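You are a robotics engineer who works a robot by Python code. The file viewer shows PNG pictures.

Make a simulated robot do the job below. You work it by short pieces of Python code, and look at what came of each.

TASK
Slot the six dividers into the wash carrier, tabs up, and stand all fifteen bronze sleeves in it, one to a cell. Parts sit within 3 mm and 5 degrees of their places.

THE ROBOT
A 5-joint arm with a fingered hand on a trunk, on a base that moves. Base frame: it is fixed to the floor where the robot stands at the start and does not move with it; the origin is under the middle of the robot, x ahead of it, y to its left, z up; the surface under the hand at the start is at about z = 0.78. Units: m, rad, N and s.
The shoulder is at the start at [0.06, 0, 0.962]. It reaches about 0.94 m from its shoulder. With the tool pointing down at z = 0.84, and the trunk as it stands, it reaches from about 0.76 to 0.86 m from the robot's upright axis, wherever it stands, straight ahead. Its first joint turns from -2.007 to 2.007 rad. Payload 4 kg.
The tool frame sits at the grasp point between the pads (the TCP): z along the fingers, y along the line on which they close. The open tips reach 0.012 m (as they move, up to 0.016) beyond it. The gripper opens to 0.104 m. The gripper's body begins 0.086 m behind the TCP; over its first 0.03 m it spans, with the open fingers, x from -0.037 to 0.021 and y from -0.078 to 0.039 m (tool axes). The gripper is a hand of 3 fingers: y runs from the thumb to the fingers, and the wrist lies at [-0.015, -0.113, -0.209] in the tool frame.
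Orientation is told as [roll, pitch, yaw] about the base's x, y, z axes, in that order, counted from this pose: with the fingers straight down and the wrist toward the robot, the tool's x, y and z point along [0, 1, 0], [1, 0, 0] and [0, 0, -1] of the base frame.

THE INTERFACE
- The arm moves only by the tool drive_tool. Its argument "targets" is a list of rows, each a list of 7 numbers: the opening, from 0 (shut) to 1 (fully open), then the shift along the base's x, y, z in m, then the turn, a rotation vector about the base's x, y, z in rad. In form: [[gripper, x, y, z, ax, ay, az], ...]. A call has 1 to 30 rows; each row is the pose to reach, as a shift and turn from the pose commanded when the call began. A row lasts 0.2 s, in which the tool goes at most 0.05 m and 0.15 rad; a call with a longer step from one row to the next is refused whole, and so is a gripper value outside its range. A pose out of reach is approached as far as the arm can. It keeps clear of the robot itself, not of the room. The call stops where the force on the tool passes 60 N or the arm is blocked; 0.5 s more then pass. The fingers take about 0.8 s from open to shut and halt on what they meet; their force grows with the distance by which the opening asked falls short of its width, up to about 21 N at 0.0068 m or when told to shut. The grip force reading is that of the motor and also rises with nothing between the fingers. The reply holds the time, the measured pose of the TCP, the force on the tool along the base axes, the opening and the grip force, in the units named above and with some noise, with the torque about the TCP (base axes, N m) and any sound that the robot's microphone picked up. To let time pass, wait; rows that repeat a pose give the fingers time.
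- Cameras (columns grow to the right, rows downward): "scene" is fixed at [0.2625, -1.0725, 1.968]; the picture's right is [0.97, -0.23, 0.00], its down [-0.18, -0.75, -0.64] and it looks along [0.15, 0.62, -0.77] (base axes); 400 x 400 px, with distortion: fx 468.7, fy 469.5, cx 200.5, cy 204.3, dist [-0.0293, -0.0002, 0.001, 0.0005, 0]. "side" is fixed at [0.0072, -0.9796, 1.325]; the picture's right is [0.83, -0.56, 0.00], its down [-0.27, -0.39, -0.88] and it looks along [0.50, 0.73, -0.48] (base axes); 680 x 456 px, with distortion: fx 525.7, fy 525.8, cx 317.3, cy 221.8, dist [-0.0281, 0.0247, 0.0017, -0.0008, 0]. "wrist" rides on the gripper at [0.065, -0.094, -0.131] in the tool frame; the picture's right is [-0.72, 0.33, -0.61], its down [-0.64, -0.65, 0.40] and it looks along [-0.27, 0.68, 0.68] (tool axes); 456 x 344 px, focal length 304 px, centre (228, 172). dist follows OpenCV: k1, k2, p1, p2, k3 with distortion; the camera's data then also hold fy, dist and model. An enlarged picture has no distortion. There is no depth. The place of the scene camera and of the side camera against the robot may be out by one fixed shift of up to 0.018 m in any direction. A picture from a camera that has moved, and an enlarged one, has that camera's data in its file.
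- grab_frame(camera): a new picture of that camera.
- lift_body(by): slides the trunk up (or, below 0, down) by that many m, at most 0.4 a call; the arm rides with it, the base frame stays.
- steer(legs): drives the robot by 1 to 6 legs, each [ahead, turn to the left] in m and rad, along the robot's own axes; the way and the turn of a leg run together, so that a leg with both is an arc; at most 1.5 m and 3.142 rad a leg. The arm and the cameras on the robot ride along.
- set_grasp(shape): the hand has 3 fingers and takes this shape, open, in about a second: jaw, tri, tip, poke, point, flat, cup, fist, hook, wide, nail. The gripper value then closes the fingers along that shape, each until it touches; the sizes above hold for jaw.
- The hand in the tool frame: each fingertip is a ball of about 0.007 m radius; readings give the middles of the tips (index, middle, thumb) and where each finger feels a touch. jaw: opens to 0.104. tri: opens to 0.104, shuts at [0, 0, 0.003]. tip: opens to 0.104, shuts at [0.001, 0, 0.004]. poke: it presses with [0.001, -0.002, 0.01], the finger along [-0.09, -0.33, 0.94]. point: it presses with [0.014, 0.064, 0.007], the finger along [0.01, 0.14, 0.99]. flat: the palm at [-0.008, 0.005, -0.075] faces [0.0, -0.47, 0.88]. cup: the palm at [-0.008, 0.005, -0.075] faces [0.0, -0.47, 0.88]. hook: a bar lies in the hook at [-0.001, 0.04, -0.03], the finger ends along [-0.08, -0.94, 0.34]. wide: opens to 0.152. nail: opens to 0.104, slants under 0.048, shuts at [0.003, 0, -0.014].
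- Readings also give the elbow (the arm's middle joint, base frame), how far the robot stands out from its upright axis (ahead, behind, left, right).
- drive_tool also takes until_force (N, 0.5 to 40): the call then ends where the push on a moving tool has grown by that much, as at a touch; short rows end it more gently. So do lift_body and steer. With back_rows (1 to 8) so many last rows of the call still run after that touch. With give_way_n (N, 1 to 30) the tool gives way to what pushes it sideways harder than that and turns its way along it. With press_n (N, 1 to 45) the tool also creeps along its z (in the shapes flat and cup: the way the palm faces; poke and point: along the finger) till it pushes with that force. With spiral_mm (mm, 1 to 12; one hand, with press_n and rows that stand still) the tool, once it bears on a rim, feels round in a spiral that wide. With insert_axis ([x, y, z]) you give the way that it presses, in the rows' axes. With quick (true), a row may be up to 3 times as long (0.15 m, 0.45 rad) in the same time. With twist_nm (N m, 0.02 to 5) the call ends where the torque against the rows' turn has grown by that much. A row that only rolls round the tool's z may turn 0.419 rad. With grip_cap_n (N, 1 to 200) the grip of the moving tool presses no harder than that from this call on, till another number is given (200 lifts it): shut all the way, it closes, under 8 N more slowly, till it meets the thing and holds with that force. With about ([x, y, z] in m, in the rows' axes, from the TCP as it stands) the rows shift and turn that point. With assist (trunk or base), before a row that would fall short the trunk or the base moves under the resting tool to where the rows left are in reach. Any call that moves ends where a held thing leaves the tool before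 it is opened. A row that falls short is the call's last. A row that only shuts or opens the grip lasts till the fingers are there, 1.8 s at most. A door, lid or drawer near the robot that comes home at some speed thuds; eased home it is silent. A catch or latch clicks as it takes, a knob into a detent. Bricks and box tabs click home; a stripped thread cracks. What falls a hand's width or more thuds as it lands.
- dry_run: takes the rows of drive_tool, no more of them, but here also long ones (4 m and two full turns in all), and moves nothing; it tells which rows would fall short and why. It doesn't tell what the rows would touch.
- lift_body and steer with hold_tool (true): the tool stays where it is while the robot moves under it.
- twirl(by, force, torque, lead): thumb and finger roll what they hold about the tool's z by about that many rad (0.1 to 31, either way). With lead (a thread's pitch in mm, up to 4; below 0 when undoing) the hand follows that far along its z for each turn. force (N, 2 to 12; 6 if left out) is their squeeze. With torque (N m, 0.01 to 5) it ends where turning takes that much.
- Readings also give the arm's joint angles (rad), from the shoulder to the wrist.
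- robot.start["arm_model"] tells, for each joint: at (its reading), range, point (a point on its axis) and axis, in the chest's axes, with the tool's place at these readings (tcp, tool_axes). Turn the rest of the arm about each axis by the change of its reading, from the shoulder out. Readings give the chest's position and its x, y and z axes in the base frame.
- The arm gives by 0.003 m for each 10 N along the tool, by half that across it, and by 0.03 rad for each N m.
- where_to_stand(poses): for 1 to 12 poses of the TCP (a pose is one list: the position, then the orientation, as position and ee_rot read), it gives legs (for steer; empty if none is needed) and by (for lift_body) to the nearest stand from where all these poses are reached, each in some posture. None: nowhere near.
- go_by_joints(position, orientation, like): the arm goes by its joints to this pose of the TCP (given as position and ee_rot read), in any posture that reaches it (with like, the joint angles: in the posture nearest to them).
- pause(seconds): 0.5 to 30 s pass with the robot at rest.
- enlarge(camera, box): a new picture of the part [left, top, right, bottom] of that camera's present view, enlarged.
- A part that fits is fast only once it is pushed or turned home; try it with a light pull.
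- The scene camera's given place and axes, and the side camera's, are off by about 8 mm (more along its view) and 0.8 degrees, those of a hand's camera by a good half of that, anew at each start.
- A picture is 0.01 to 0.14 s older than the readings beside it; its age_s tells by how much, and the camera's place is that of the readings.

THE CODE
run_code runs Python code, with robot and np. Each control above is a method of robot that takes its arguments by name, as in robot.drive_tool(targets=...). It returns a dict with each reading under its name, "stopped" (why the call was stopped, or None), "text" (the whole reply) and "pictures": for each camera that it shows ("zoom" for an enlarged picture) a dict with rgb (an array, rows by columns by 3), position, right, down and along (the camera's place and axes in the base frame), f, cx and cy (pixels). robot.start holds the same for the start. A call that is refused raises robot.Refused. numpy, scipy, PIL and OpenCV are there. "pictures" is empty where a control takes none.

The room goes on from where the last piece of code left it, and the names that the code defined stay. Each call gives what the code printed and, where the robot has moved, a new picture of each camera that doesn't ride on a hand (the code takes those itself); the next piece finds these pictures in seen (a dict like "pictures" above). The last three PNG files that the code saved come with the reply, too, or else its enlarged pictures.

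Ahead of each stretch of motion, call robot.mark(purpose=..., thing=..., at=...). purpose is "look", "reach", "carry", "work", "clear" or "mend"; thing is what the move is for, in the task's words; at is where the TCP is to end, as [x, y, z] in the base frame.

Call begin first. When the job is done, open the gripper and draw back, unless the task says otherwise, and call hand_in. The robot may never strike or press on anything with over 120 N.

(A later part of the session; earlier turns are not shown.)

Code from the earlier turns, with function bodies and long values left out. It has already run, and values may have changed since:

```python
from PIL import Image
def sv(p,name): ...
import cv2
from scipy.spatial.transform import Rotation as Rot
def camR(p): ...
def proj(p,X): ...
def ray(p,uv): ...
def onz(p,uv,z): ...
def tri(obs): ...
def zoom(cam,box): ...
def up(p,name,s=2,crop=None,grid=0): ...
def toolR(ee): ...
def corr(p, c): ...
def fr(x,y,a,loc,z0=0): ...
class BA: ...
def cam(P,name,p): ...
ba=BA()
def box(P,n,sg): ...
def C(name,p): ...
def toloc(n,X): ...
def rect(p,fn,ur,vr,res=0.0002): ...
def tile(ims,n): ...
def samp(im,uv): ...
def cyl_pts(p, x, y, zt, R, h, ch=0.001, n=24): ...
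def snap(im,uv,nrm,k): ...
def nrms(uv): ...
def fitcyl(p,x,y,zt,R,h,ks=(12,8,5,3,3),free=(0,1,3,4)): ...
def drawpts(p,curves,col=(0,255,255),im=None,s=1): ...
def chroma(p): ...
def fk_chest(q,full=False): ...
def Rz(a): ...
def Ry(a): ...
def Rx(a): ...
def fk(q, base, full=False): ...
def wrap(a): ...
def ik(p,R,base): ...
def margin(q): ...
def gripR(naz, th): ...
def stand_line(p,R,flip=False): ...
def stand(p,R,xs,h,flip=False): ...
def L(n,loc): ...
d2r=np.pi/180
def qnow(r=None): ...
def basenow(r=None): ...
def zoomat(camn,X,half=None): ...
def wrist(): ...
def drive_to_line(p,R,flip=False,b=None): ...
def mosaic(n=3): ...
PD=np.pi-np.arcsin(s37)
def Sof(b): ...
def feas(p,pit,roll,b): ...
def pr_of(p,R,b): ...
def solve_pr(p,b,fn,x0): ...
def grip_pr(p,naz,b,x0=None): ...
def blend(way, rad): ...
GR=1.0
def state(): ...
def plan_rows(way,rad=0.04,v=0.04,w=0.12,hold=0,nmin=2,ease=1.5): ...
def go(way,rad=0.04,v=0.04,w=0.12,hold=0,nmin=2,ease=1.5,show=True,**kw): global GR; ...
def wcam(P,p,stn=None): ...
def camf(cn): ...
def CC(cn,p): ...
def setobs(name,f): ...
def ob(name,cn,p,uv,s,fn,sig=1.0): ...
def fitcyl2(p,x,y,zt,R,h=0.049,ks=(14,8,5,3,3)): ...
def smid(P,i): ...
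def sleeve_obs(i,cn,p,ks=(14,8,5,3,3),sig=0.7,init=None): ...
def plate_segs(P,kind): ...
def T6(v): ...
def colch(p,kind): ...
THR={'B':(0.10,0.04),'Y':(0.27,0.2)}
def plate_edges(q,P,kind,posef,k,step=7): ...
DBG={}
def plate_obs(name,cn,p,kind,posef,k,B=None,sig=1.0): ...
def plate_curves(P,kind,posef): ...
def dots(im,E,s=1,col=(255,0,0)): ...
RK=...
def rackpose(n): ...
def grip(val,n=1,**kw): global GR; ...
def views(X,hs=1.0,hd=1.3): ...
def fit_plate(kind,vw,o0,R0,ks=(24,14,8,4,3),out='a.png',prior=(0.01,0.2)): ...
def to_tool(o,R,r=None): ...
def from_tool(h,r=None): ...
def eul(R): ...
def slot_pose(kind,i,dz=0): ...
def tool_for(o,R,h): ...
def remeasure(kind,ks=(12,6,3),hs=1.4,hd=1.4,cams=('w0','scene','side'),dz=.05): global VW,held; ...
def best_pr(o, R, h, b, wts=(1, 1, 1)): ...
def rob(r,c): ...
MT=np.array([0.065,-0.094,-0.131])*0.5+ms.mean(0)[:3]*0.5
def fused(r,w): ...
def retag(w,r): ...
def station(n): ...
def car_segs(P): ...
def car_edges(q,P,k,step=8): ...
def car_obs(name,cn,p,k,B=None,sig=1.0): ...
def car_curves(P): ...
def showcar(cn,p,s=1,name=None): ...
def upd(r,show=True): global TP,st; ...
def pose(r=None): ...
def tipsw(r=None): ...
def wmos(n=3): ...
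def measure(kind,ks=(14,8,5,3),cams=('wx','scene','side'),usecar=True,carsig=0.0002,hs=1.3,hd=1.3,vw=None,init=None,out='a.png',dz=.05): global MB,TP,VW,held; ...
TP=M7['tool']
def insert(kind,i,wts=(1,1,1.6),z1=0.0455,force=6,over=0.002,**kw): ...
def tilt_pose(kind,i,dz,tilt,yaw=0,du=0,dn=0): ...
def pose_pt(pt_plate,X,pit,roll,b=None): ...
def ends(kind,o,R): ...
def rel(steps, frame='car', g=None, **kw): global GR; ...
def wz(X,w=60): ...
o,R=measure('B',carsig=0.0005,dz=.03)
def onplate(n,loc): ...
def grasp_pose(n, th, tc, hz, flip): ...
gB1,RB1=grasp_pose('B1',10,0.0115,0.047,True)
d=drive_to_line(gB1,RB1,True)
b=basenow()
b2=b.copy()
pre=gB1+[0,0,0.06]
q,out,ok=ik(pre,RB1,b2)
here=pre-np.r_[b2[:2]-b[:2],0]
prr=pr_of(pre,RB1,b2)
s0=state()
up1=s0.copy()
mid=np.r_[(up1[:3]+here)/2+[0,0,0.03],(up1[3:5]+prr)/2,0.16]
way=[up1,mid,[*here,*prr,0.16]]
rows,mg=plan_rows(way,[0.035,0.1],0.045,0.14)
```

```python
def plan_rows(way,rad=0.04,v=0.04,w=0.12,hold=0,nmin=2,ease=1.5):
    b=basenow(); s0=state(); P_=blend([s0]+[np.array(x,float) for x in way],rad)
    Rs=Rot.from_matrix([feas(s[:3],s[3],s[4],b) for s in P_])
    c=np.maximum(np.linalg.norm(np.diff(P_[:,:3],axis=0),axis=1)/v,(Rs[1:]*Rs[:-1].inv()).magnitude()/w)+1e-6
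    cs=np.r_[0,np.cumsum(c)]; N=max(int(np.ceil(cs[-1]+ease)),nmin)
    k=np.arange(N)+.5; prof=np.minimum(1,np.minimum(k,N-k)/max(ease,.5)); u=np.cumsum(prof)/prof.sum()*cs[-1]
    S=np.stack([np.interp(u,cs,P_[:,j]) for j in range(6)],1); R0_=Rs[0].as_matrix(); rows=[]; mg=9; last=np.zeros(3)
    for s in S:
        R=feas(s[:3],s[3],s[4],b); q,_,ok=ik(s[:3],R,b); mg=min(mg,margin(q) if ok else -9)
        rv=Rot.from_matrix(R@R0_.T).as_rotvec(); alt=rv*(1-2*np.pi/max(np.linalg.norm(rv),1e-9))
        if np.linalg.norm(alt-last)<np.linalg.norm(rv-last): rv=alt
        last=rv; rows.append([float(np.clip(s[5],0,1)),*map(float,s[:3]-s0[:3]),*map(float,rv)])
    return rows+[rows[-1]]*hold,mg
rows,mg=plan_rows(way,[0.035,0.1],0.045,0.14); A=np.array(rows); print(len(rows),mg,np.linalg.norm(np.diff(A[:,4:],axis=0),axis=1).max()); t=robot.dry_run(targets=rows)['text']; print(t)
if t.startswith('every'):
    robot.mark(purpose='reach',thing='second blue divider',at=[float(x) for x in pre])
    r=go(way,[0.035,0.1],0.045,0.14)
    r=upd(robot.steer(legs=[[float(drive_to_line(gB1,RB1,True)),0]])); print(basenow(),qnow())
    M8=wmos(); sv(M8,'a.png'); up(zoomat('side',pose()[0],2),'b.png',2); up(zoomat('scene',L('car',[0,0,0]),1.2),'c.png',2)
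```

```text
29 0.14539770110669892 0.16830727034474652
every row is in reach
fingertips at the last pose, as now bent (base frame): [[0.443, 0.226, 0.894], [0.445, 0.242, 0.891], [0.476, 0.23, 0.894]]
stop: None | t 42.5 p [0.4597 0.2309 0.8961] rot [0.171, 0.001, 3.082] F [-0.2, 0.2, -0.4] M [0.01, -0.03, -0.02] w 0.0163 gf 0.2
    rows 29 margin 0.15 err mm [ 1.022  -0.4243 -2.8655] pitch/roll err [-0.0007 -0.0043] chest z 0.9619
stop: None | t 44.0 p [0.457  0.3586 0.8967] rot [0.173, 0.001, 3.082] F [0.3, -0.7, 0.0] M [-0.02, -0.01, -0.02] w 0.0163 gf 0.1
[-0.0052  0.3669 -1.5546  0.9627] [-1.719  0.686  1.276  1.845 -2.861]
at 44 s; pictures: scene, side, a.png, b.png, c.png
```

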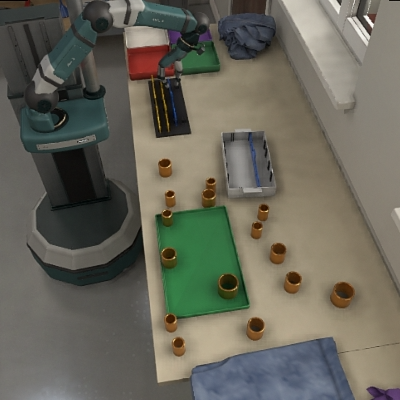

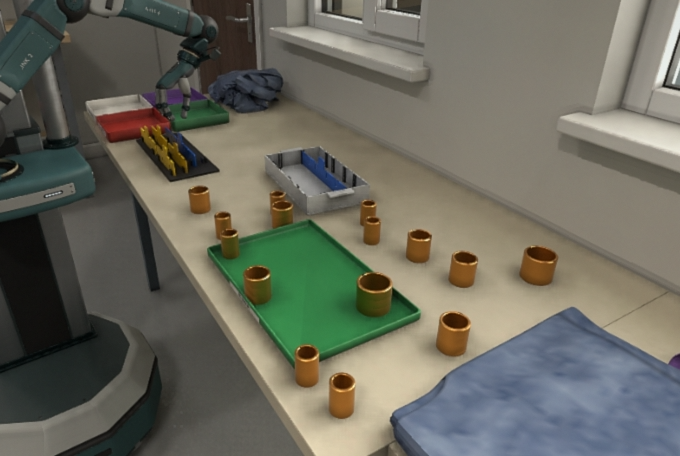

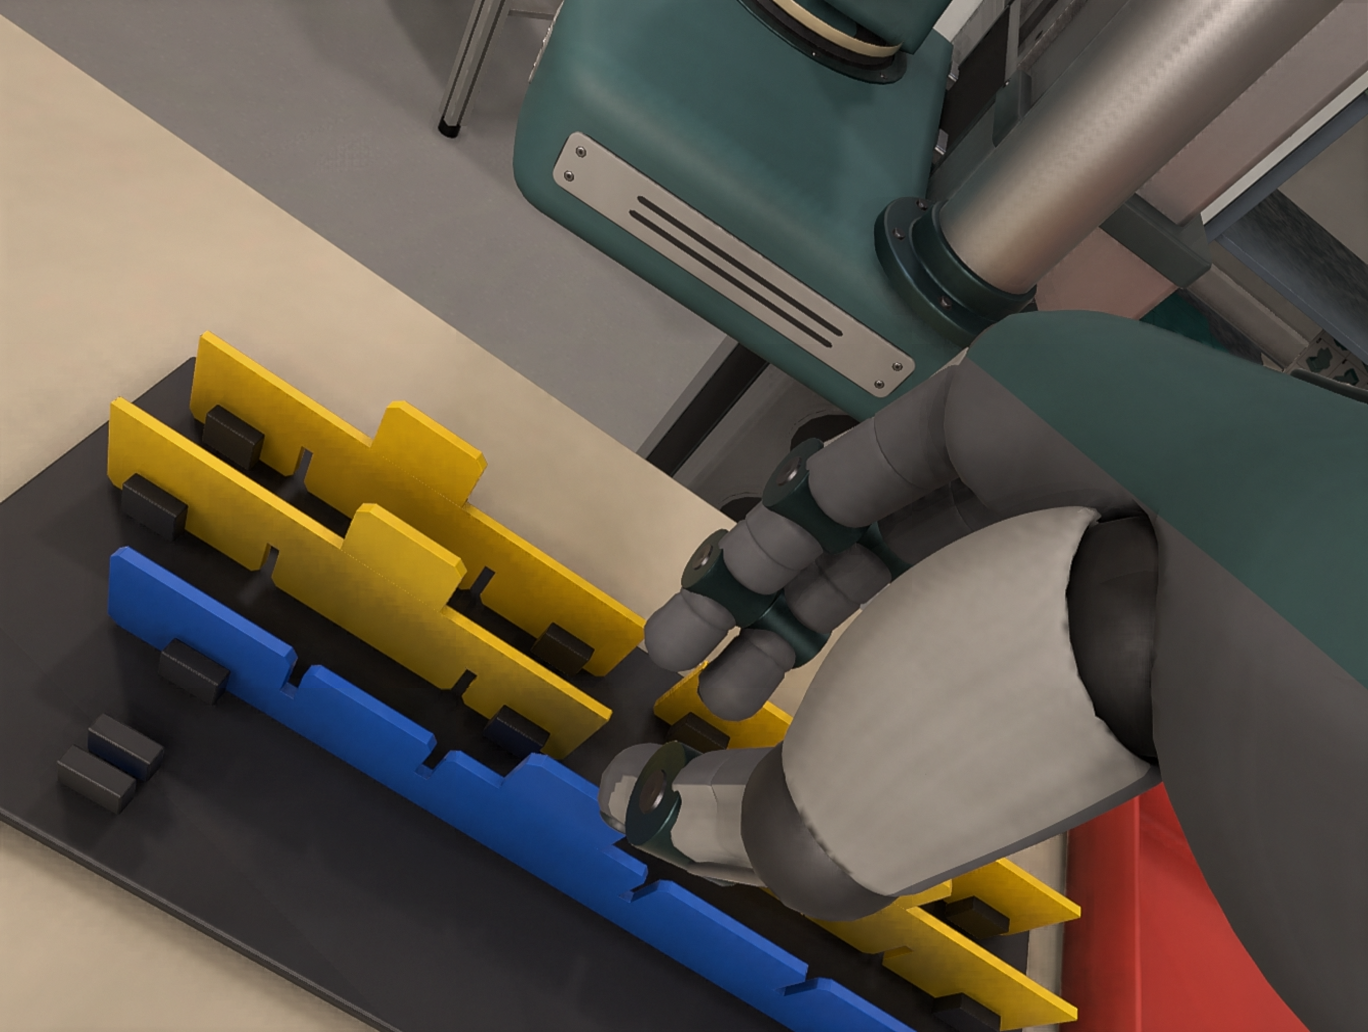

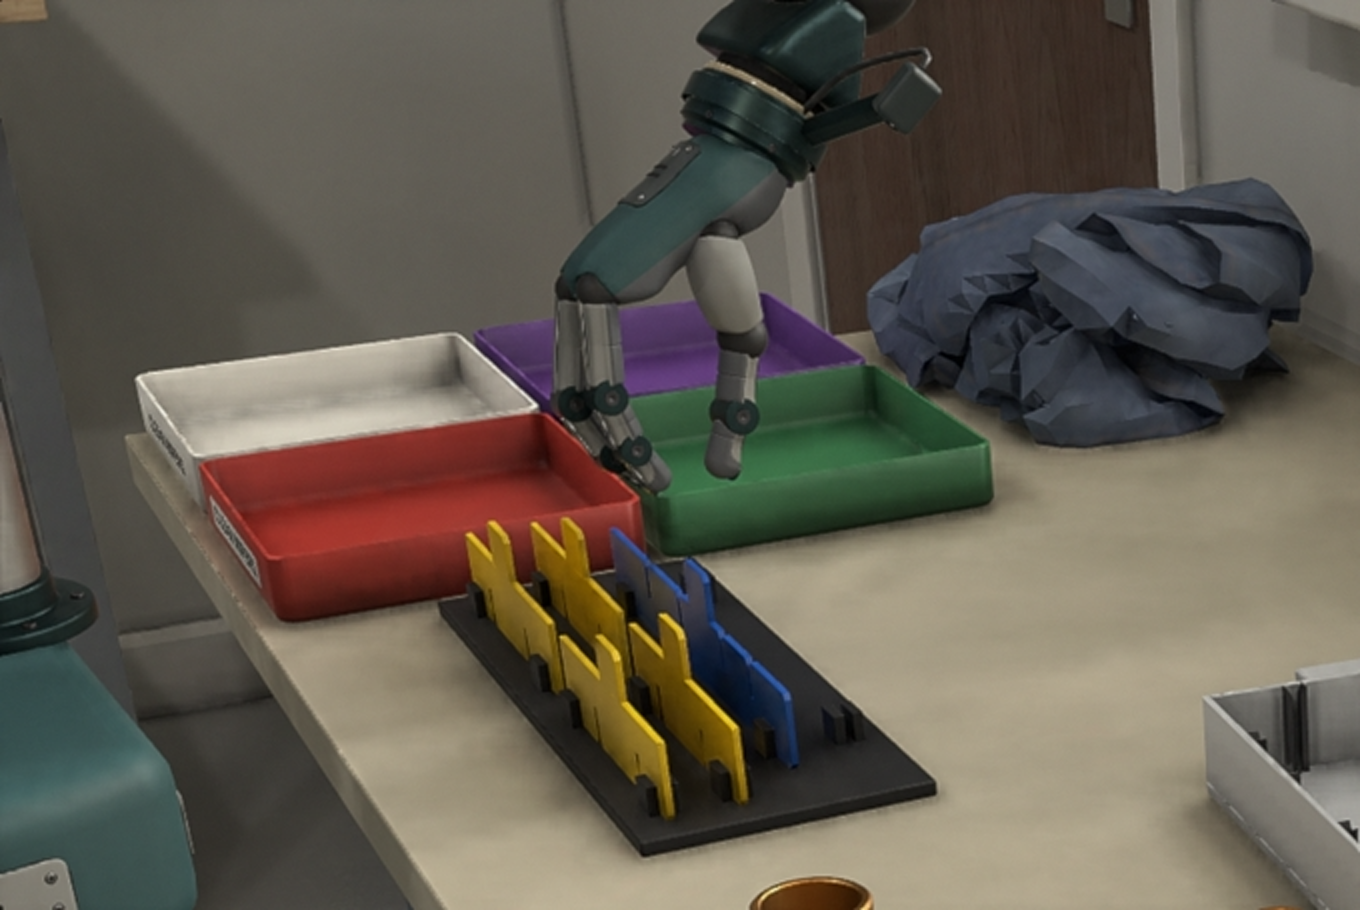

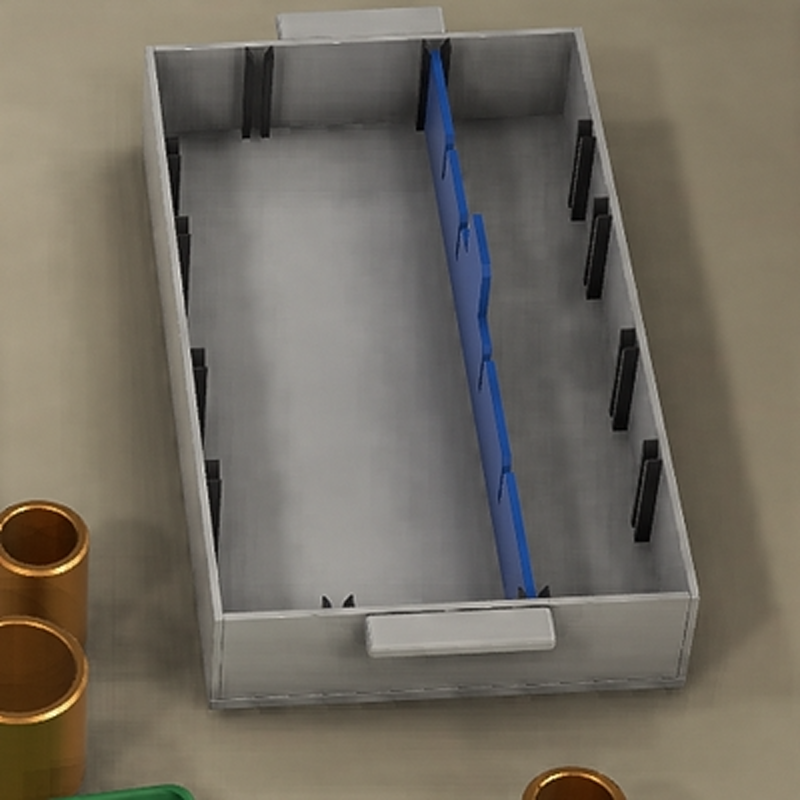

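```python
print('chair foot',onz(CC('w0',M8),[[449,135]],0.0))
station('w8'); car_keep=ba.v['car'].copy()
for k in (10,4):
    for n in('B1','Y1','Y2','Y3','Y4'): plate_obs(n+' w8','w8',M8,n[0],rackpose(n),k,sig=1.0)
    P=ba.solve(show=False)
for k in('z0','car','rack','wr','w8','w3','w4','dimY','dimB','B1','Y1','Y2','Y3','Y4'): print(k,P[k]*1000)
print(car_keep*1000)
q=CC('w8',M8); im=drawpts(q,sum([plate_curves(P,n[0],rackpose(n)) for n in RK if n!='B2'],[]))
for n in('B1','Y1','Y2','Y3','Y4'): dots(im,DBG[n+' w8'])
Image.fromarray(im[300:,:1100]).resize((1650,1098)).save('a.png')
```

```text
chair foot [[-0.9289 -0.1064  0.    ]]
z0 [781.7377]
car [ 648.5816  -15.7526 -164.1127  155.0082  269.1765   45.6563]
rack [441.1986 371.8503 -62.2115 130.9729 342.7824   6.4778]
wr [-2.3651 -3.4913 -1.8424  1.1827 -4.78    4.7766]
w8 [ 0.482  -0.3921  0.0961 -0.2358 -0.417   0.0784]
w3 [ 0.1565 -0.2751 -1.0186  0.7749  0.5169 -0.4729]
w4 [0.461  0.5661 0.0283 0.2794 0.1223 0.0378]
dimY [149.0355  36.0478  58.0431  15.0025   3.0573   1.8689]
dimB [263.1688  36.0776  57.9803  15.1061   3.0198   1.8971]
B1 [  16.357     1.008    -0.4119 3141.6337]
Y1 [-47.6308 -83.0879   1.6453   0.5516]
Y2 [ -15.6549  -83.1093    0.1815 3141.631 ]
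Y3 [ -47.6599   84.803     0.2485 3142.6836]
Y4 [-15.6698  84.9278  -1.6045   0.714 ]
[ 648.7584  -15.971  -163.956   155.107   269.1292   45.7102]
at 44 s; pictures: a.png
```

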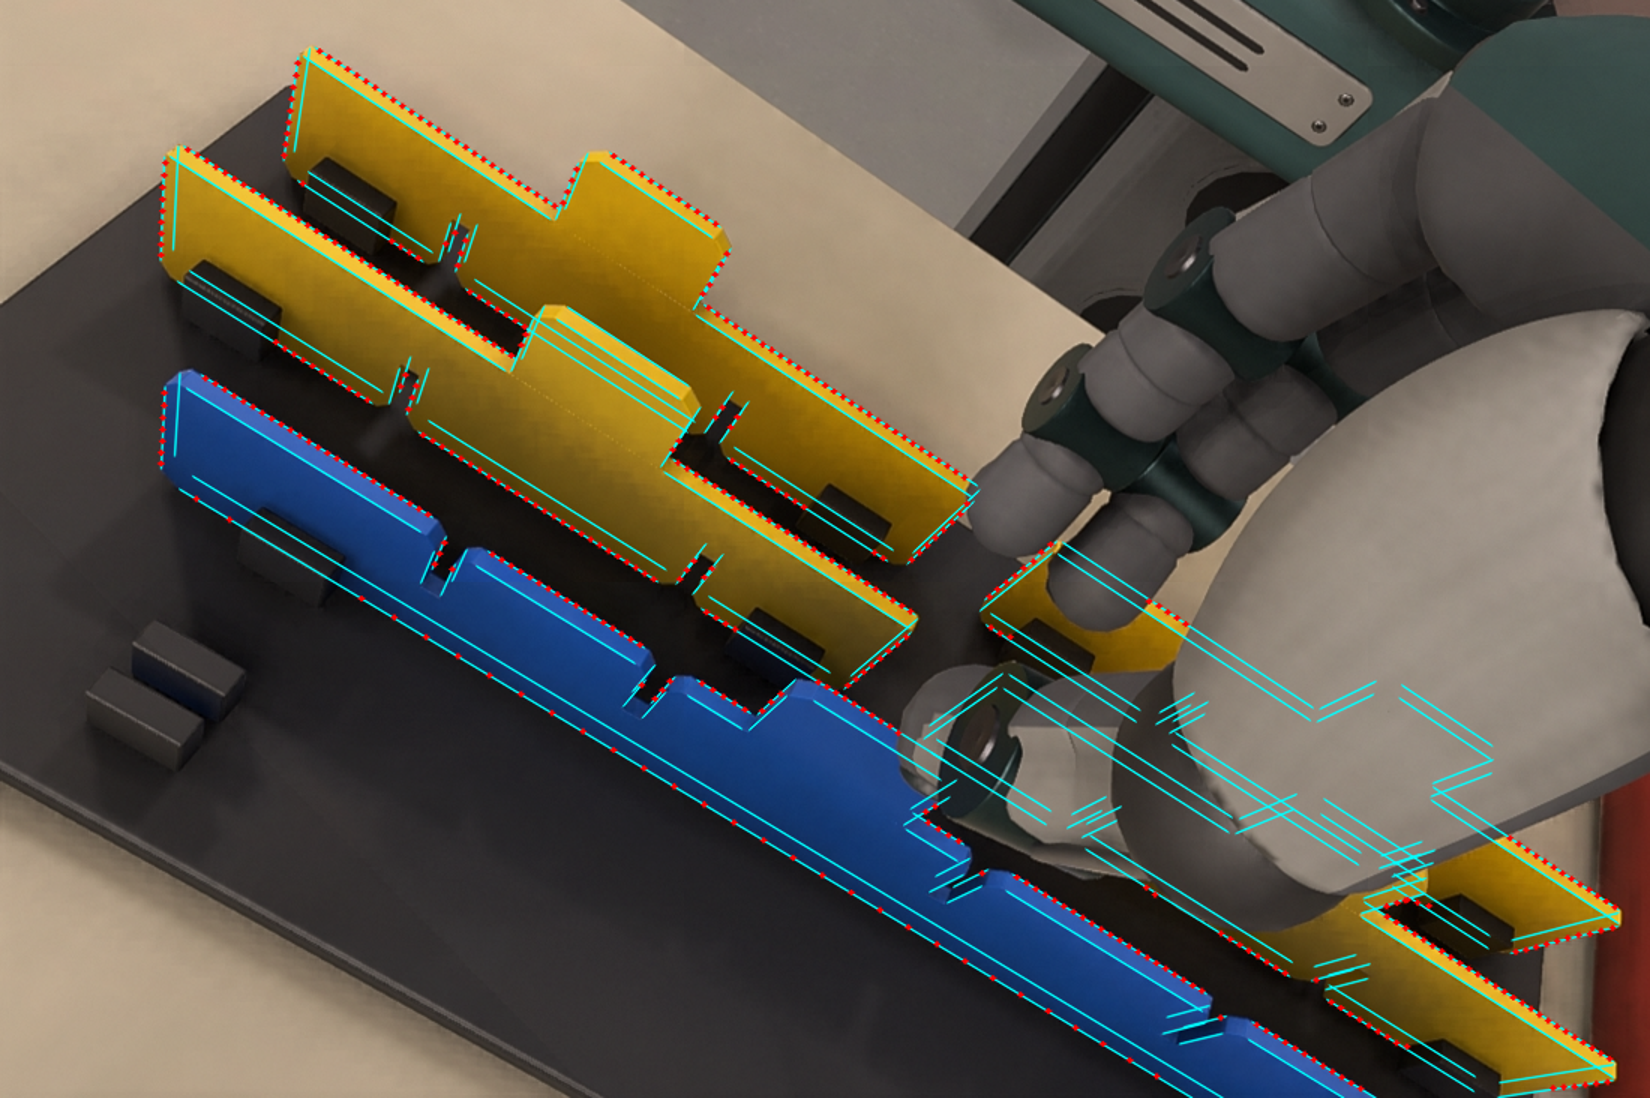

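```python
def apply_station(w,e):
    global TP
    p0,Rt0=w['tool']; Re=Rot.from_rotvec(e[3:]).as_matrix(); cp=p0+Rt0@MT; TP=(cp+e[:3]-Re@Rt0@MT,Re@Rt0)
apply_station(M8,ba.v['w8']); ca=ba.v['car'][2]
def grasp_state(n,tc,hz,flip,x0):
    naz=ba.v['rack'][2]+(np.pi if flip else 0); b=basenow(); X=onplate(n,[0,tc,hz]); g=X; prr=x0
    for _ in range(3):
        prr=grip_pr(g,naz,b,prr); R=feas(g,*prr,b); g=X-R@[-0.0025,0,0.0036]
    return np.r_[g,prr],R
s,R=grasp_state('B1',0.0105,0.047,True,state()[3:5]); print(s)
robot.mark(purpose='reach',thing='second blue divider',at=[float(x) for x in s[:3]])
r=go([[*(s[:3]+[0,0,.025]),*s[3:],0.16],[*s,0.16]],0.02,v=0.025)
o,Rp=rackpose('B1')(ba.v); print('tips in plate frame',(tipsw()-o)@Rp*1000)
r=grip(0.0,grip_cap_n=10); print('tips in plate frame',(tipsw()-o)@Rp*1000)
held=to_tool(o,Rp); hr=held
o,R=measure('B',usecar=False,dz=.03)
```

```text
[ 0.4568  0.3595  0.8392  3.8076 -2.8541]
stop: None | t 45.1 p [0.4572 0.3605 0.8389] rot [0.175, 0.0, 3.084] F [0.8, -0.3, -0.6] M [-0.01, -0.01, 0.0] w 0.0163 gf 0.0
    rows 4 margin 0.14 err mm [ 0.4066  0.9226 -0.3318] pitch/roll err [ 0.0003 -0.0027] chest z 0.9627
tips in plate frame [[ 15.7272  17.6965  47.5047]
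 [ 13.996    2.0594  45.1544]
 [-16.5482  11.6861  47.9553]]
stop: None | t 46.6 p [0.4572 0.3604 0.8393] rot [0.175, 0.0, 3.084] F [-1.8, -0.6, 0.2] M [0.03, 0.02, -0.01] w 0.0002 gf 9.8
    {'mean force': [-0.23, 0.22, 0.31], 'touch': [[0.0058, -0.0003, 0.004], [-0.0109, 0.0, 0.0034], [0.0003, -0.0026, 0.0018]]}
    tips [[0.0045, 0.0047, 0.0032], [-0.0105, 0.0046, 0.0043], [0.0002, -0.0077, 0.0023]]
tips in plate frame [[ 4.3828 16.4424 48.7257]
 [ 4.3538  1.8588 45.0461]
 [-7.9968 11.9939 48.8569]]
hwx 159 0.09 hscene 52 0.59 hside 28 0.40 | sd [0.2  0.62 0.32 2.12 2.98 1.06] wx [ 0.2 -0.2  0.1 -0.1 -0.  -0. ]
in carrier [-252.0922  351.967     6.8759] deg [   0.2319   -3.4448 -174.1193] | in tool [-21.0651   0.7141  47.8677] turned in hand deg [ 0.2269 -3.4695  0.0495]
at 47 s; pictures: scene, side, a.png
```

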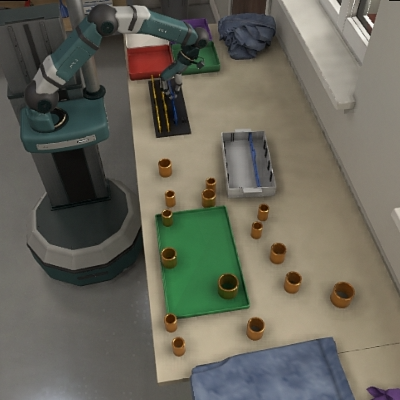

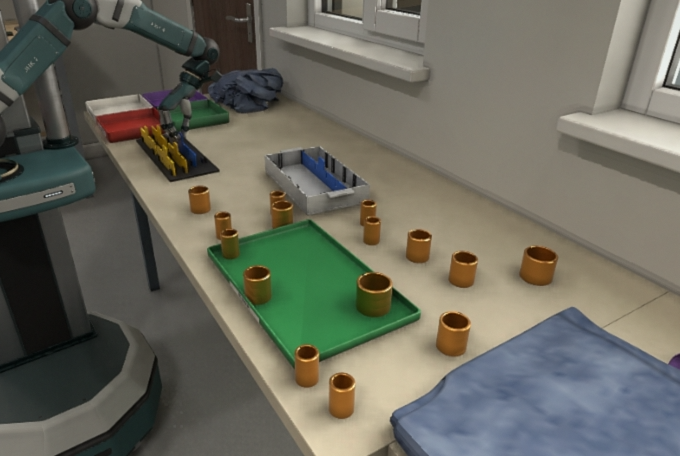

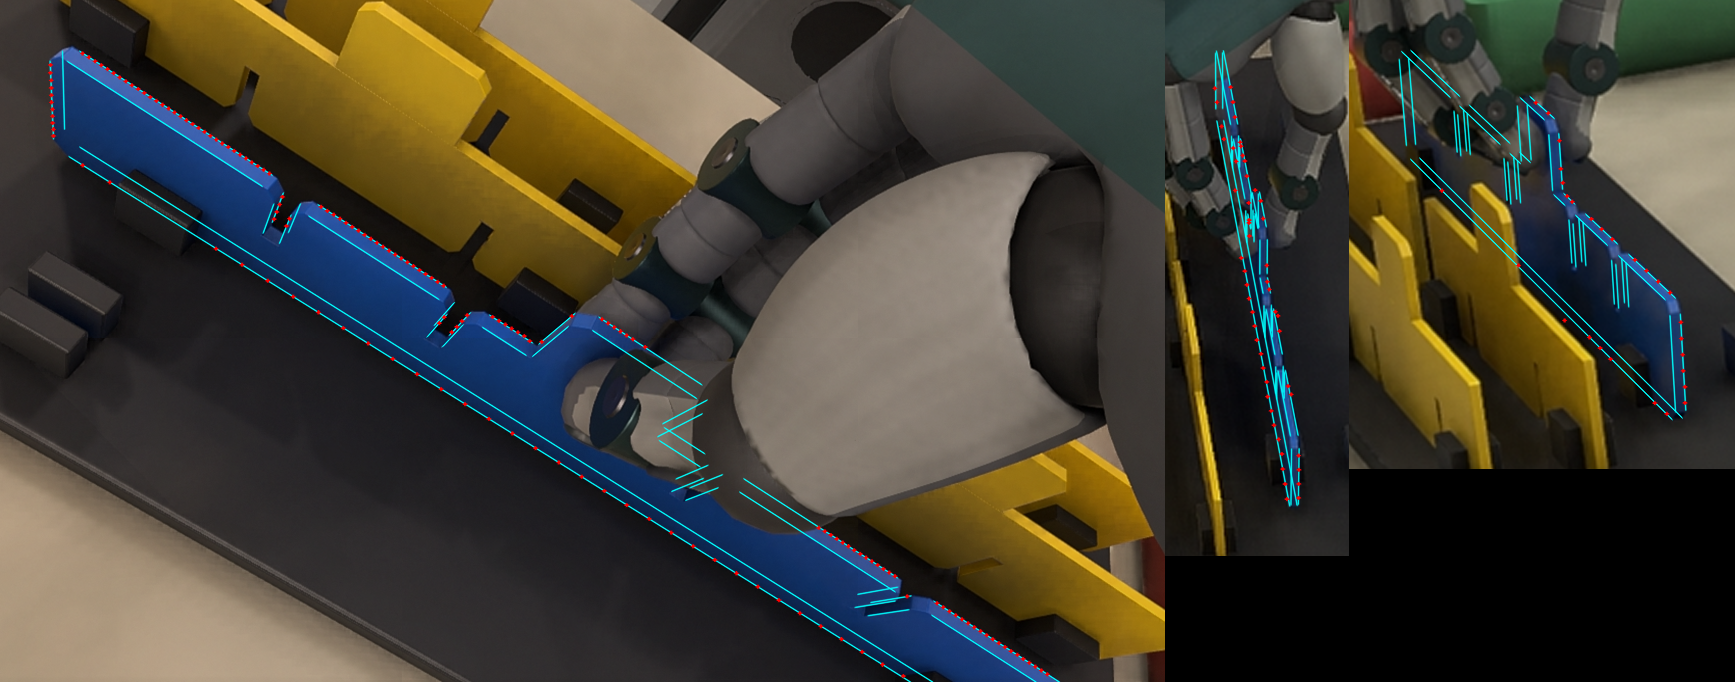

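```python
def plate_low(rows,kind):
    p0,R0=pose(); h=ba.v['dim'+kind][0]/2; out=[]
    for rw in rows:
        R=Rot.from_rotvec(rw[4:]).as_matrix()@R0; p=p0+rw[1:4]
        X=(np.array([[0,h,0],[0,-h,0]])@held[1].T+held[0])@R.T+p; out.append(np.r_[p,X[:,2].min()])
    return np.array(out)
b=basenow(); s0=state(); S=Sof(b)
end=np.r_[S[0]+0.62,S[1]-0.0,0.915,PD+0.02,0.28,0]
up1=s0.copy(); up1[2]+=0.07
mid=np.r_[(up1[:2]+end[:2])/2,1.00,(up1[3:5]+end[3:5])/2,0]
q1=(up1*0.7+mid*0.3); q1[2]=0.965; q3=(end*0.7+mid*0.3); q3[2]=0.955
way=[up1,q1,mid,q3,end]
rows,mg=plan_rows(way,[0.03,.05,.05,.05],0.035,0.135); print(len(rows),mg,np.linalg.norm(np.diff(np.array(rows)[:,4:],axis=0),axis=1).max()); print(plate_low(rows,'B')); t=robot.dry_run(targets=rows[:30])['text']; print(t)
```

```text
30 0.14427284562642884 0.16821322182365234
[[0.4574 0.3602 0.8508 0.7995]
 [0.4575 0.3602 0.885  0.8335]
 [0.4622 0.3586 0.9166 0.8589]
 [0.4683 0.3565 0.9349 0.8709]
 [0.4744 0.3544 0.9475 0.8793]
 [0.4805 0.3524 0.9568 0.8865]
 [0.4866 0.3503 0.9641 0.8937]
 [0.4926 0.3483 0.9701 0.9015]
 [0.4986 0.3463 0.9752 0.9099]
 [0.5045 0.3443 0.9796 0.919 ]
 [0.5104 0.3423 0.9834 0.9286]
 [0.5162 0.3403 0.9864 0.9381]
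 [0.522  0.3383 0.9886 0.9473]
 [0.5278 0.3364 0.9898 0.9436]
 [0.5336 0.3344 0.9902 0.9386]
 [0.5393 0.3325 0.9897 0.9327]
 [0.545  0.3305 0.9883 0.926 ]
 [0.5507 0.3286 0.9861 0.9188]
 [0.5564 0.3267 0.9831 0.9113]
 [0.5621 0.3248 0.9792 0.9037]
 [0.5678 0.3228 0.9746 0.8962]
 [0.5735 0.3209 0.9695 0.8894]
 [0.5792 0.319  0.964  0.8833]
 [0.5849 0.317  0.9579 0.878 ]
 [0.5907 0.3151 0.9514 0.8736]
 [0.5964 0.3132 0.9442 0.87  ]
 [0.6022 0.3112 0.9363 0.8672]
 [0.608  0.3092 0.9277 0.8652]
 [0.6138 0.3073 0.9183 0.8637]
 [0.6158 0.3066 0.915  0.8634]]
every row is in reach
fingertips at the last pose, as now bent (base frame): [[0.621, 0.31, 0.913], [0.617, 0.295, 0.909], [0.607, 0.309, 0.912]]
at 47 s; pictures: scene, side
```

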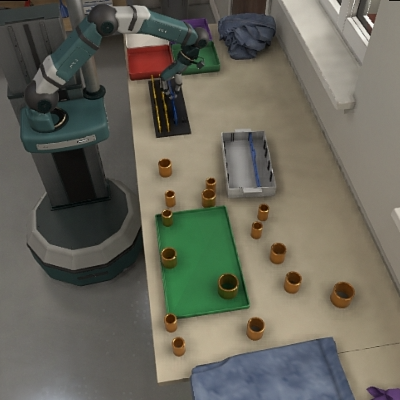

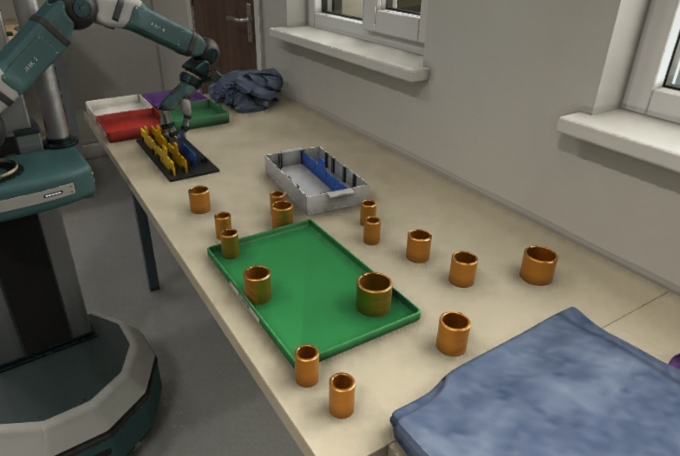

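```python
robot.mark(purpose='carry',thing='second blue divider',at=[float(x) for x in L('car',[-.0375,.012,.056])])
r=go(way,[0.03,.05,.05,.05],0.035,0.135); print(r['fingertips'])
def coarse(kind,w,cands=None):
    # coarse search of the in-hand turn about the pinch, by overlap with the colour mask in the hand camera's picture
    q=CC('w0',w); im,ch=colch(q,kind); m=(ch>THR[kind][0])[::4,::4]; p0,Rt0=w['tool']; Lg,H,T,tw=ba.v['dim'+kind][:4]; tc=0.012 if kind=='B' else -0.006
    poly=np.array([[0,-Lg/2,0],[0,Lg/2,0],[0,Lg/2,H],[0,tc+tw,H],[0,tc+tw,T],[0,tc-tw,T],[0,tc-tw,H],[0,-Lg/2,H]]); c=np.array([0,0,.0035]); best=(-1e9,None)
    for yz in np.arange(-20,21,2.):
        for tx in np.arange(-12,13,3.):
            for ty in np.arange(-9,10,3.):
                D=Rot.from_rotvec(np.array([tx,ty,yz])*d2r).as_matrix(); h=(c+D@(held[0]-c),D@held[1])
                U=proj(q,(poly@h[1].T+h[0])@Rt0.T+p0)/4; k=np.zeros(m.shape,np.uint8); cv2.fillPoly(k,[np.clip(U,-3000,3000).astype(np.int32)],1)
                sc=(m&(k>0)).sum()-0.5*((~m)&(k>0)).sum()-0.5*(tx*tx+ty*ty+yz*yz)
                if sc>best[0]: best=(sc,h,(tx,ty,yz))
    print('coarse',best[2]); h=best[1]; return p0+Rt0@h[0],Rt0@h[1]
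def getviews(dz=.05,hs=1.3,hd=1.3):
    X=pose()[0]-[0,0,dz]; return dict(wx=wmos(),scene=zoomat('scene',X,hs),side=zoomat('side',X,hd))
vw=getviews(); o,R=measure('B',ks=(24,14,8,5,3),usecar=False,vw=vw,init=coarse('B',vw['wx']))
print('since rack',Rot.from_matrix(hr[1].T@held[1]).as_rotvec()/d2r)
```

```text
stop: None | t 53.0 p [0.6157 0.306  0.9146] rot [0.164, 0.041, -0.264] F [0.4, -0.7, -0.2] M [0.01, -0.01, 0.0] w 0.0001 gf 9.9
    {'touch': [[0.0058, 0.0004, 0.0035], [-0.01, -0.0008, 0.0023], [0.0004, -0.0033, 0.0032]]}
    rows 30 margin 0.14 err mm [-0.0813 -0.566  -0.4393] pitch/roll err [0.0019 0.002 ] chest z 0.9627
[[0.0046, 0.0047, 0.0047], [-0.0105, 0.0032, 0.0033], [0.0011, -0.0086, 0.0036]]
coarse (np.float64(6.0), np.float64(0.0), np.float64(4.0))
hwx 178 0.13 hscene 75 0.31 hside 43 0.39 | sd [0.28 0.67 0.34 2.46 3.11 1.15] wx [-0.  -0.1  1.  -0.1  0.1  0.3]
in carrier [-92.9978 300.0539  82.8883] deg [-0.5216  4.0135 -8.9447] | in tool [-20.8088  -4.6645  48.4102] turned in hand deg [-0.0463  5.1457 -3.0009]
since rack [ 0.2689  1.6829 -2.9403]
at 53 s; pictures: scene, side, a.png
```

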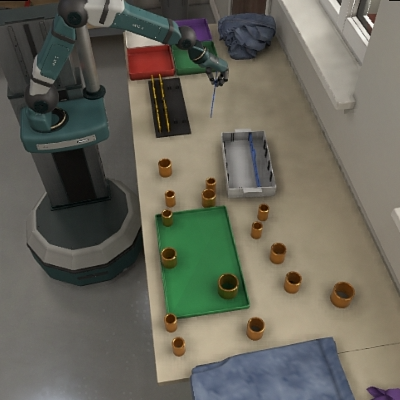

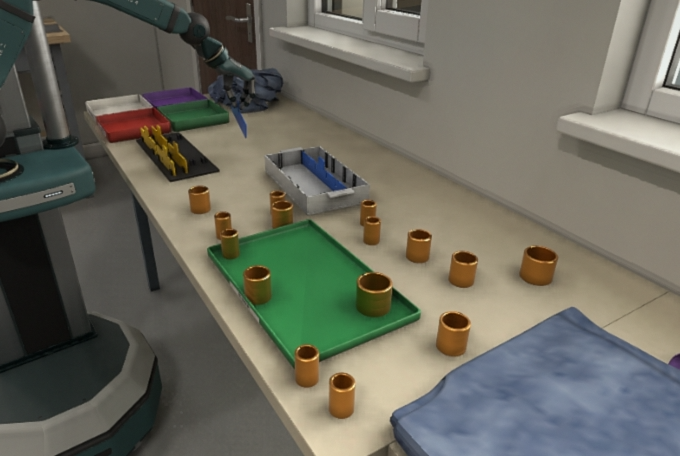

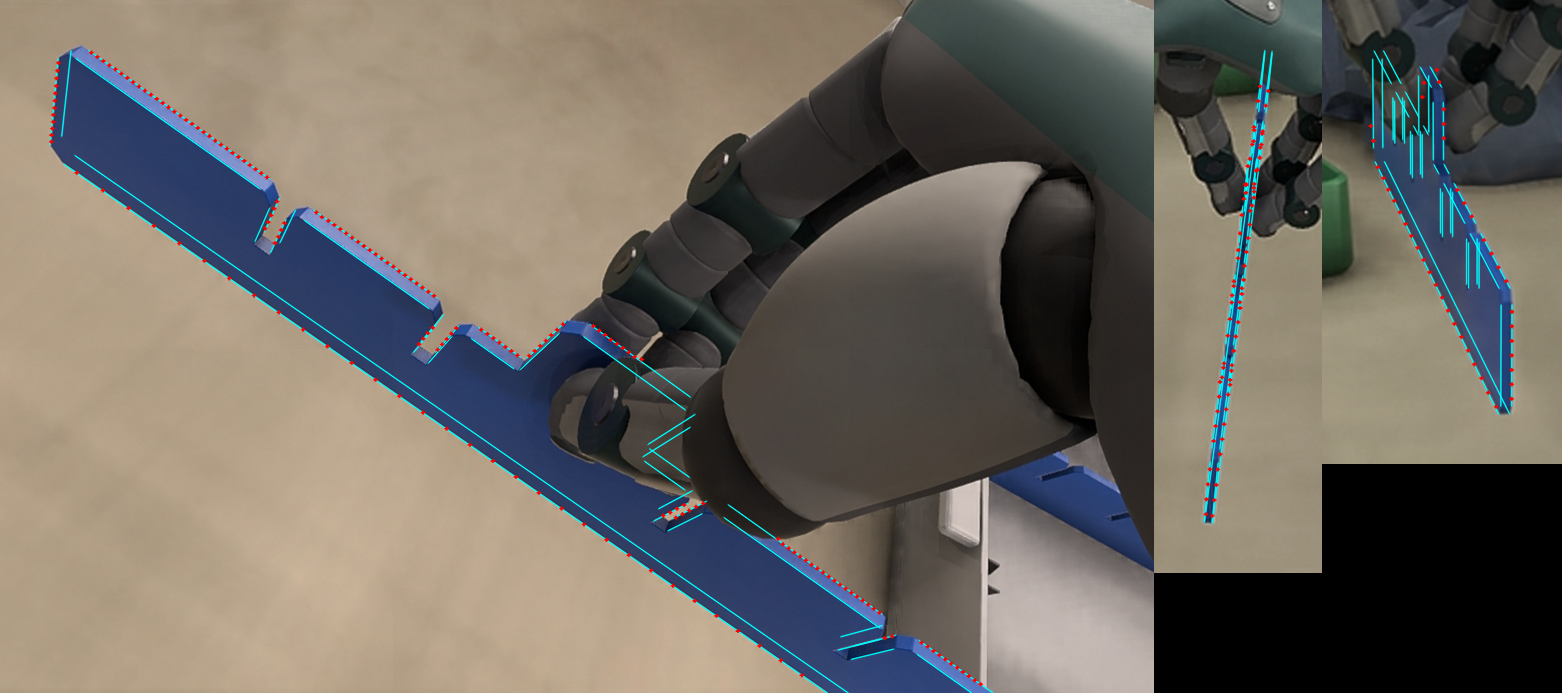

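```python
pt,Rt=tool_for(*tilt_pose('B',0,0.05,-2,0),held); d=drive_to_line(pt,Rt); print(d)
r=upd(robot.steer(legs=[[float(d),0]]))
o,R=measure('B',ks=(24,14,8,5,3),out='b.png'); ends('B',o,R)
s,e=best_pr(*tilt_pose('B',0,0.05,-2),held,basenow(),(1.0,1,1.3)); print(e)
```

```text
0.3625493439520455
stop: None | t 55.6 p [ 0.622  -0.0527  0.9148] rot [0.162, 0.039, -0.259] F [-0.1, -0.3, -0.6] M [-0.01, -0.01, -0.03] w 0.0001 gf 9.9
    {'touch': [[0.0062, -0.0004, 0.0031], [-0.0102, -0.0013, 0.0024], [0.0002, -0.0032, 0.0037]]}
hwx 120 0.20 cwx 156 0.18 hscene 73 0.41 cscene 105 0.21 hside 39 0.41 cside 172 0.35 | sd [0.16 0.24 0.2  1.9  2.84 1.04] wx [ 0.2 -0.4 -0.2 -0.2  0.5  0.3]
carrier moved [ 0.0231 -0.0022  0.3172]
in carrier [-27.9896 -53.4728  82.2176] deg [-1.033   3.7595 -8.8848] | in tool [-21.0373  -4.7577  48.0756] turned in hand deg [-0.4083 -0.2431 -0.2005]
   +end bottom [-7.8235 76.5356 79.8506]   -end bottom [ -48.1557 -183.4812   84.5847]   +end top [ -5.3916  76.8123 115.7673]   -end top [ -45.7237 -183.2045  120.5013]
[-0.5682 -0.113  -0.2474]
at 56 s; pictures: scene, side, b.png
```

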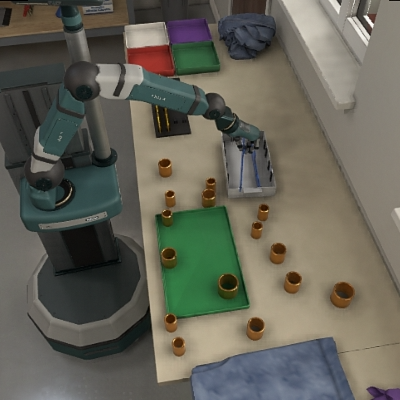

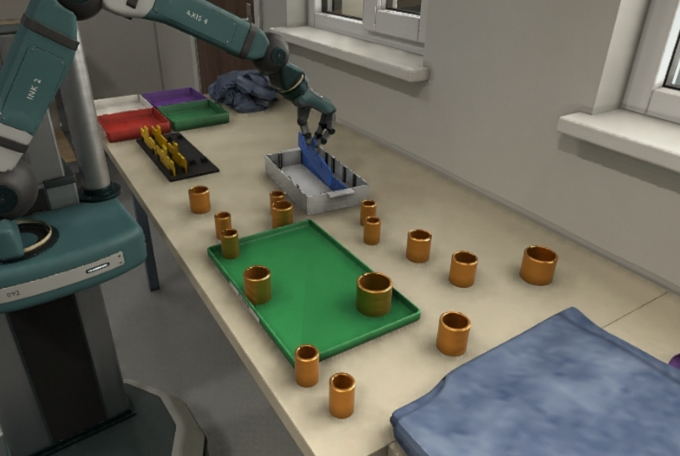

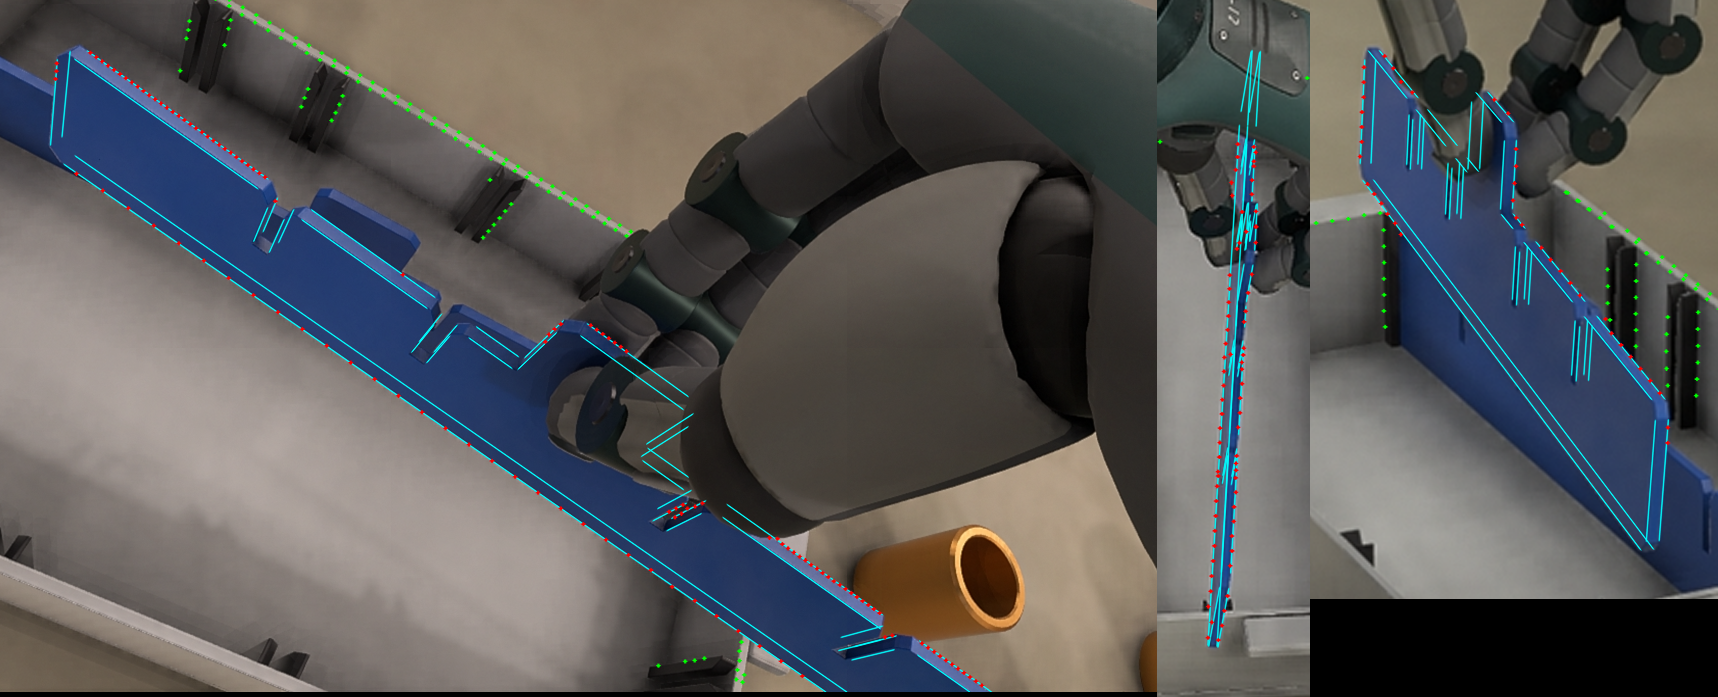

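```python
s,e=best_pr(*tilt_pose('B',0,0.05,-2),held,basenow(),(1.6,1,1)); print(e)
s=pose_pt([0,0.1315,0],L('car',[-.0375,.130,.0457+.004]),*s[3:])
r=go([[*(s[:3]+[0,-0.008,0.016]),*s[3:],0],[*s,0]],0.015,v=0.03,w=0.07,ease=2)
o,R=measure('B',ks=(20,12,8,5,3)); ends('B',o,R)
```

```text
[-0.3097 -0.1607 -0.5852]
stop: None | t 56.9 p [0.6138 0.0032 0.8877] rot [0.136, -0.027, -0.115] F [-0.1, 0.5, -1.2] M [-0.01, 0.01, -0.02] w 0.0002 gf 10.1
    {'touch': [[0.0055, 0.0005, 0.0031], [-0.01, -0.0007, 0.0025], [0.0002, -0.0032, 0.0031]]}
    rows 5 margin 0.35 err mm [-1.0896  0.0328  0.3466] pitch/roll err [ 0.0004 -0.0004] chest z 0.9619
hwx 173 0.11 cwx 214 0.16 hscene 60 0.36 cscene 112 0.20 hside 60 0.28 cside 172 0.41 | sd [0.16 0.21 0.18 1.96 2.9  1.14] wx [ 0.8 -0.9  0.1 -0.1 -0.2 -0.3]
carrier moved [-0.0253  0.037  -0.0102]
in carrier [-39.3209  -1.481   55.3794] deg [-1.4517  0.651   0.2646] | in tool [-20.2001  -4.8461  48.2509] turned in hand deg [0.8068 0.7812 0.9673]
   +end bottom [-39.9662 130.0596  52.046 ]   -end bottom [ -38.6755 -133.0216   58.7127]   +end top [-39.5615 130.9735  88.0321]   -end top [ -38.2708 -132.1076   94.6988]
at 57 s; pictures: scene, side, a.png
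```

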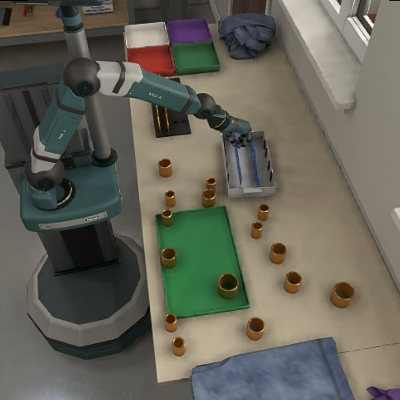

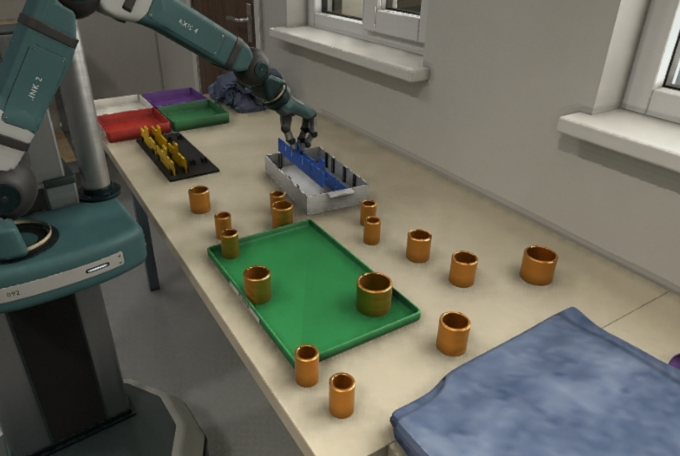

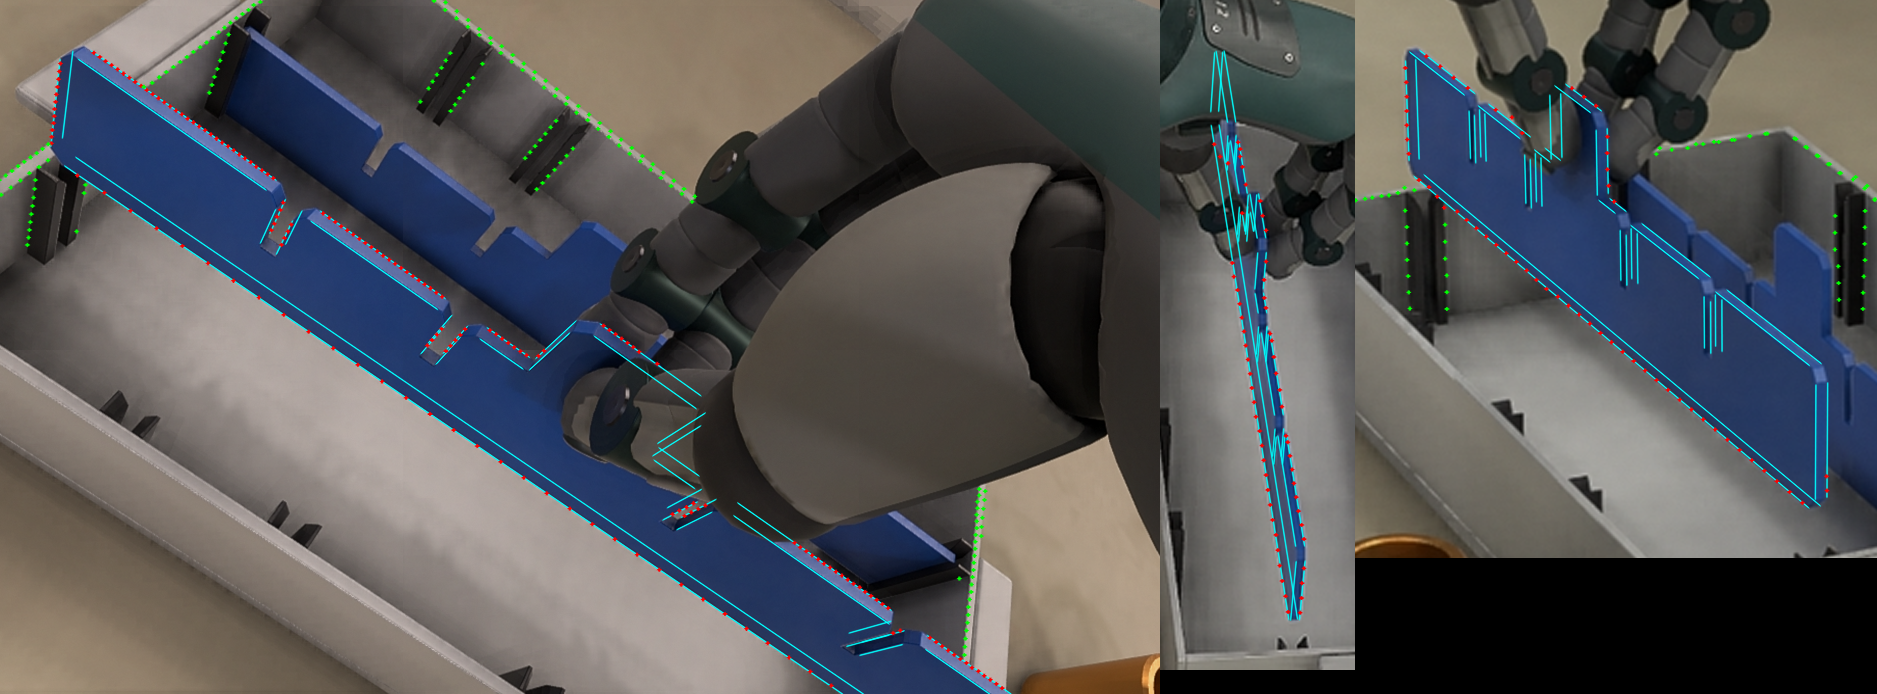

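```python
r=rel([[1.9,.3,-3],[1.9,.4,-7],[1.9,.8,-10],[1.9,2.0,-11]],until_force=5)
o,R=measure('B',carsig=0.0003); ends('B',o,R)
```

```text
stop: None | t 57.9 p [0.6162 0.0046 0.8763] rot [0.139, -0.027, -0.116] F [0.0, -1.0, -0.2] M [0.0, 0.0, -0.02] w 0.0002 gf 9.4
    {'touch': [[0.0055, 0.0008, 0.0032], [-0.0102, -0.001, 0.0025], [0.0003, -0.0022, 0.0029]]}
hwx 174 0.16 cwx 223 0.18 hscene 60 0.36 cscene 109 0.20 hside 59 0.27 cside 166 0.42 | sd [0.17 0.23 0.19 1.96 2.96 1.13] wx [ 1.1 -0.7  0.4 -0.2  0.2  0.3]
carrier moved [ 0.0773  0.03   -0.3622]
in carrier [-37.1307   0.3687  44.7527] deg [-1.4621  0.4261  0.224 ] | in tool [-20.3988  -4.9068  47.7283] turned in hand deg [-0.133  -0.2112 -0.0153]
   +end bottom [-37.6699 131.9092  41.3953]   -end bottom [ -36.5915 -131.1717   48.11  ]   +end top [-37.4058 132.8288  77.3825]   -end top [ -36.3274 -130.2521   84.0973]
at 58 s; pictures: scene, side, a.png
```

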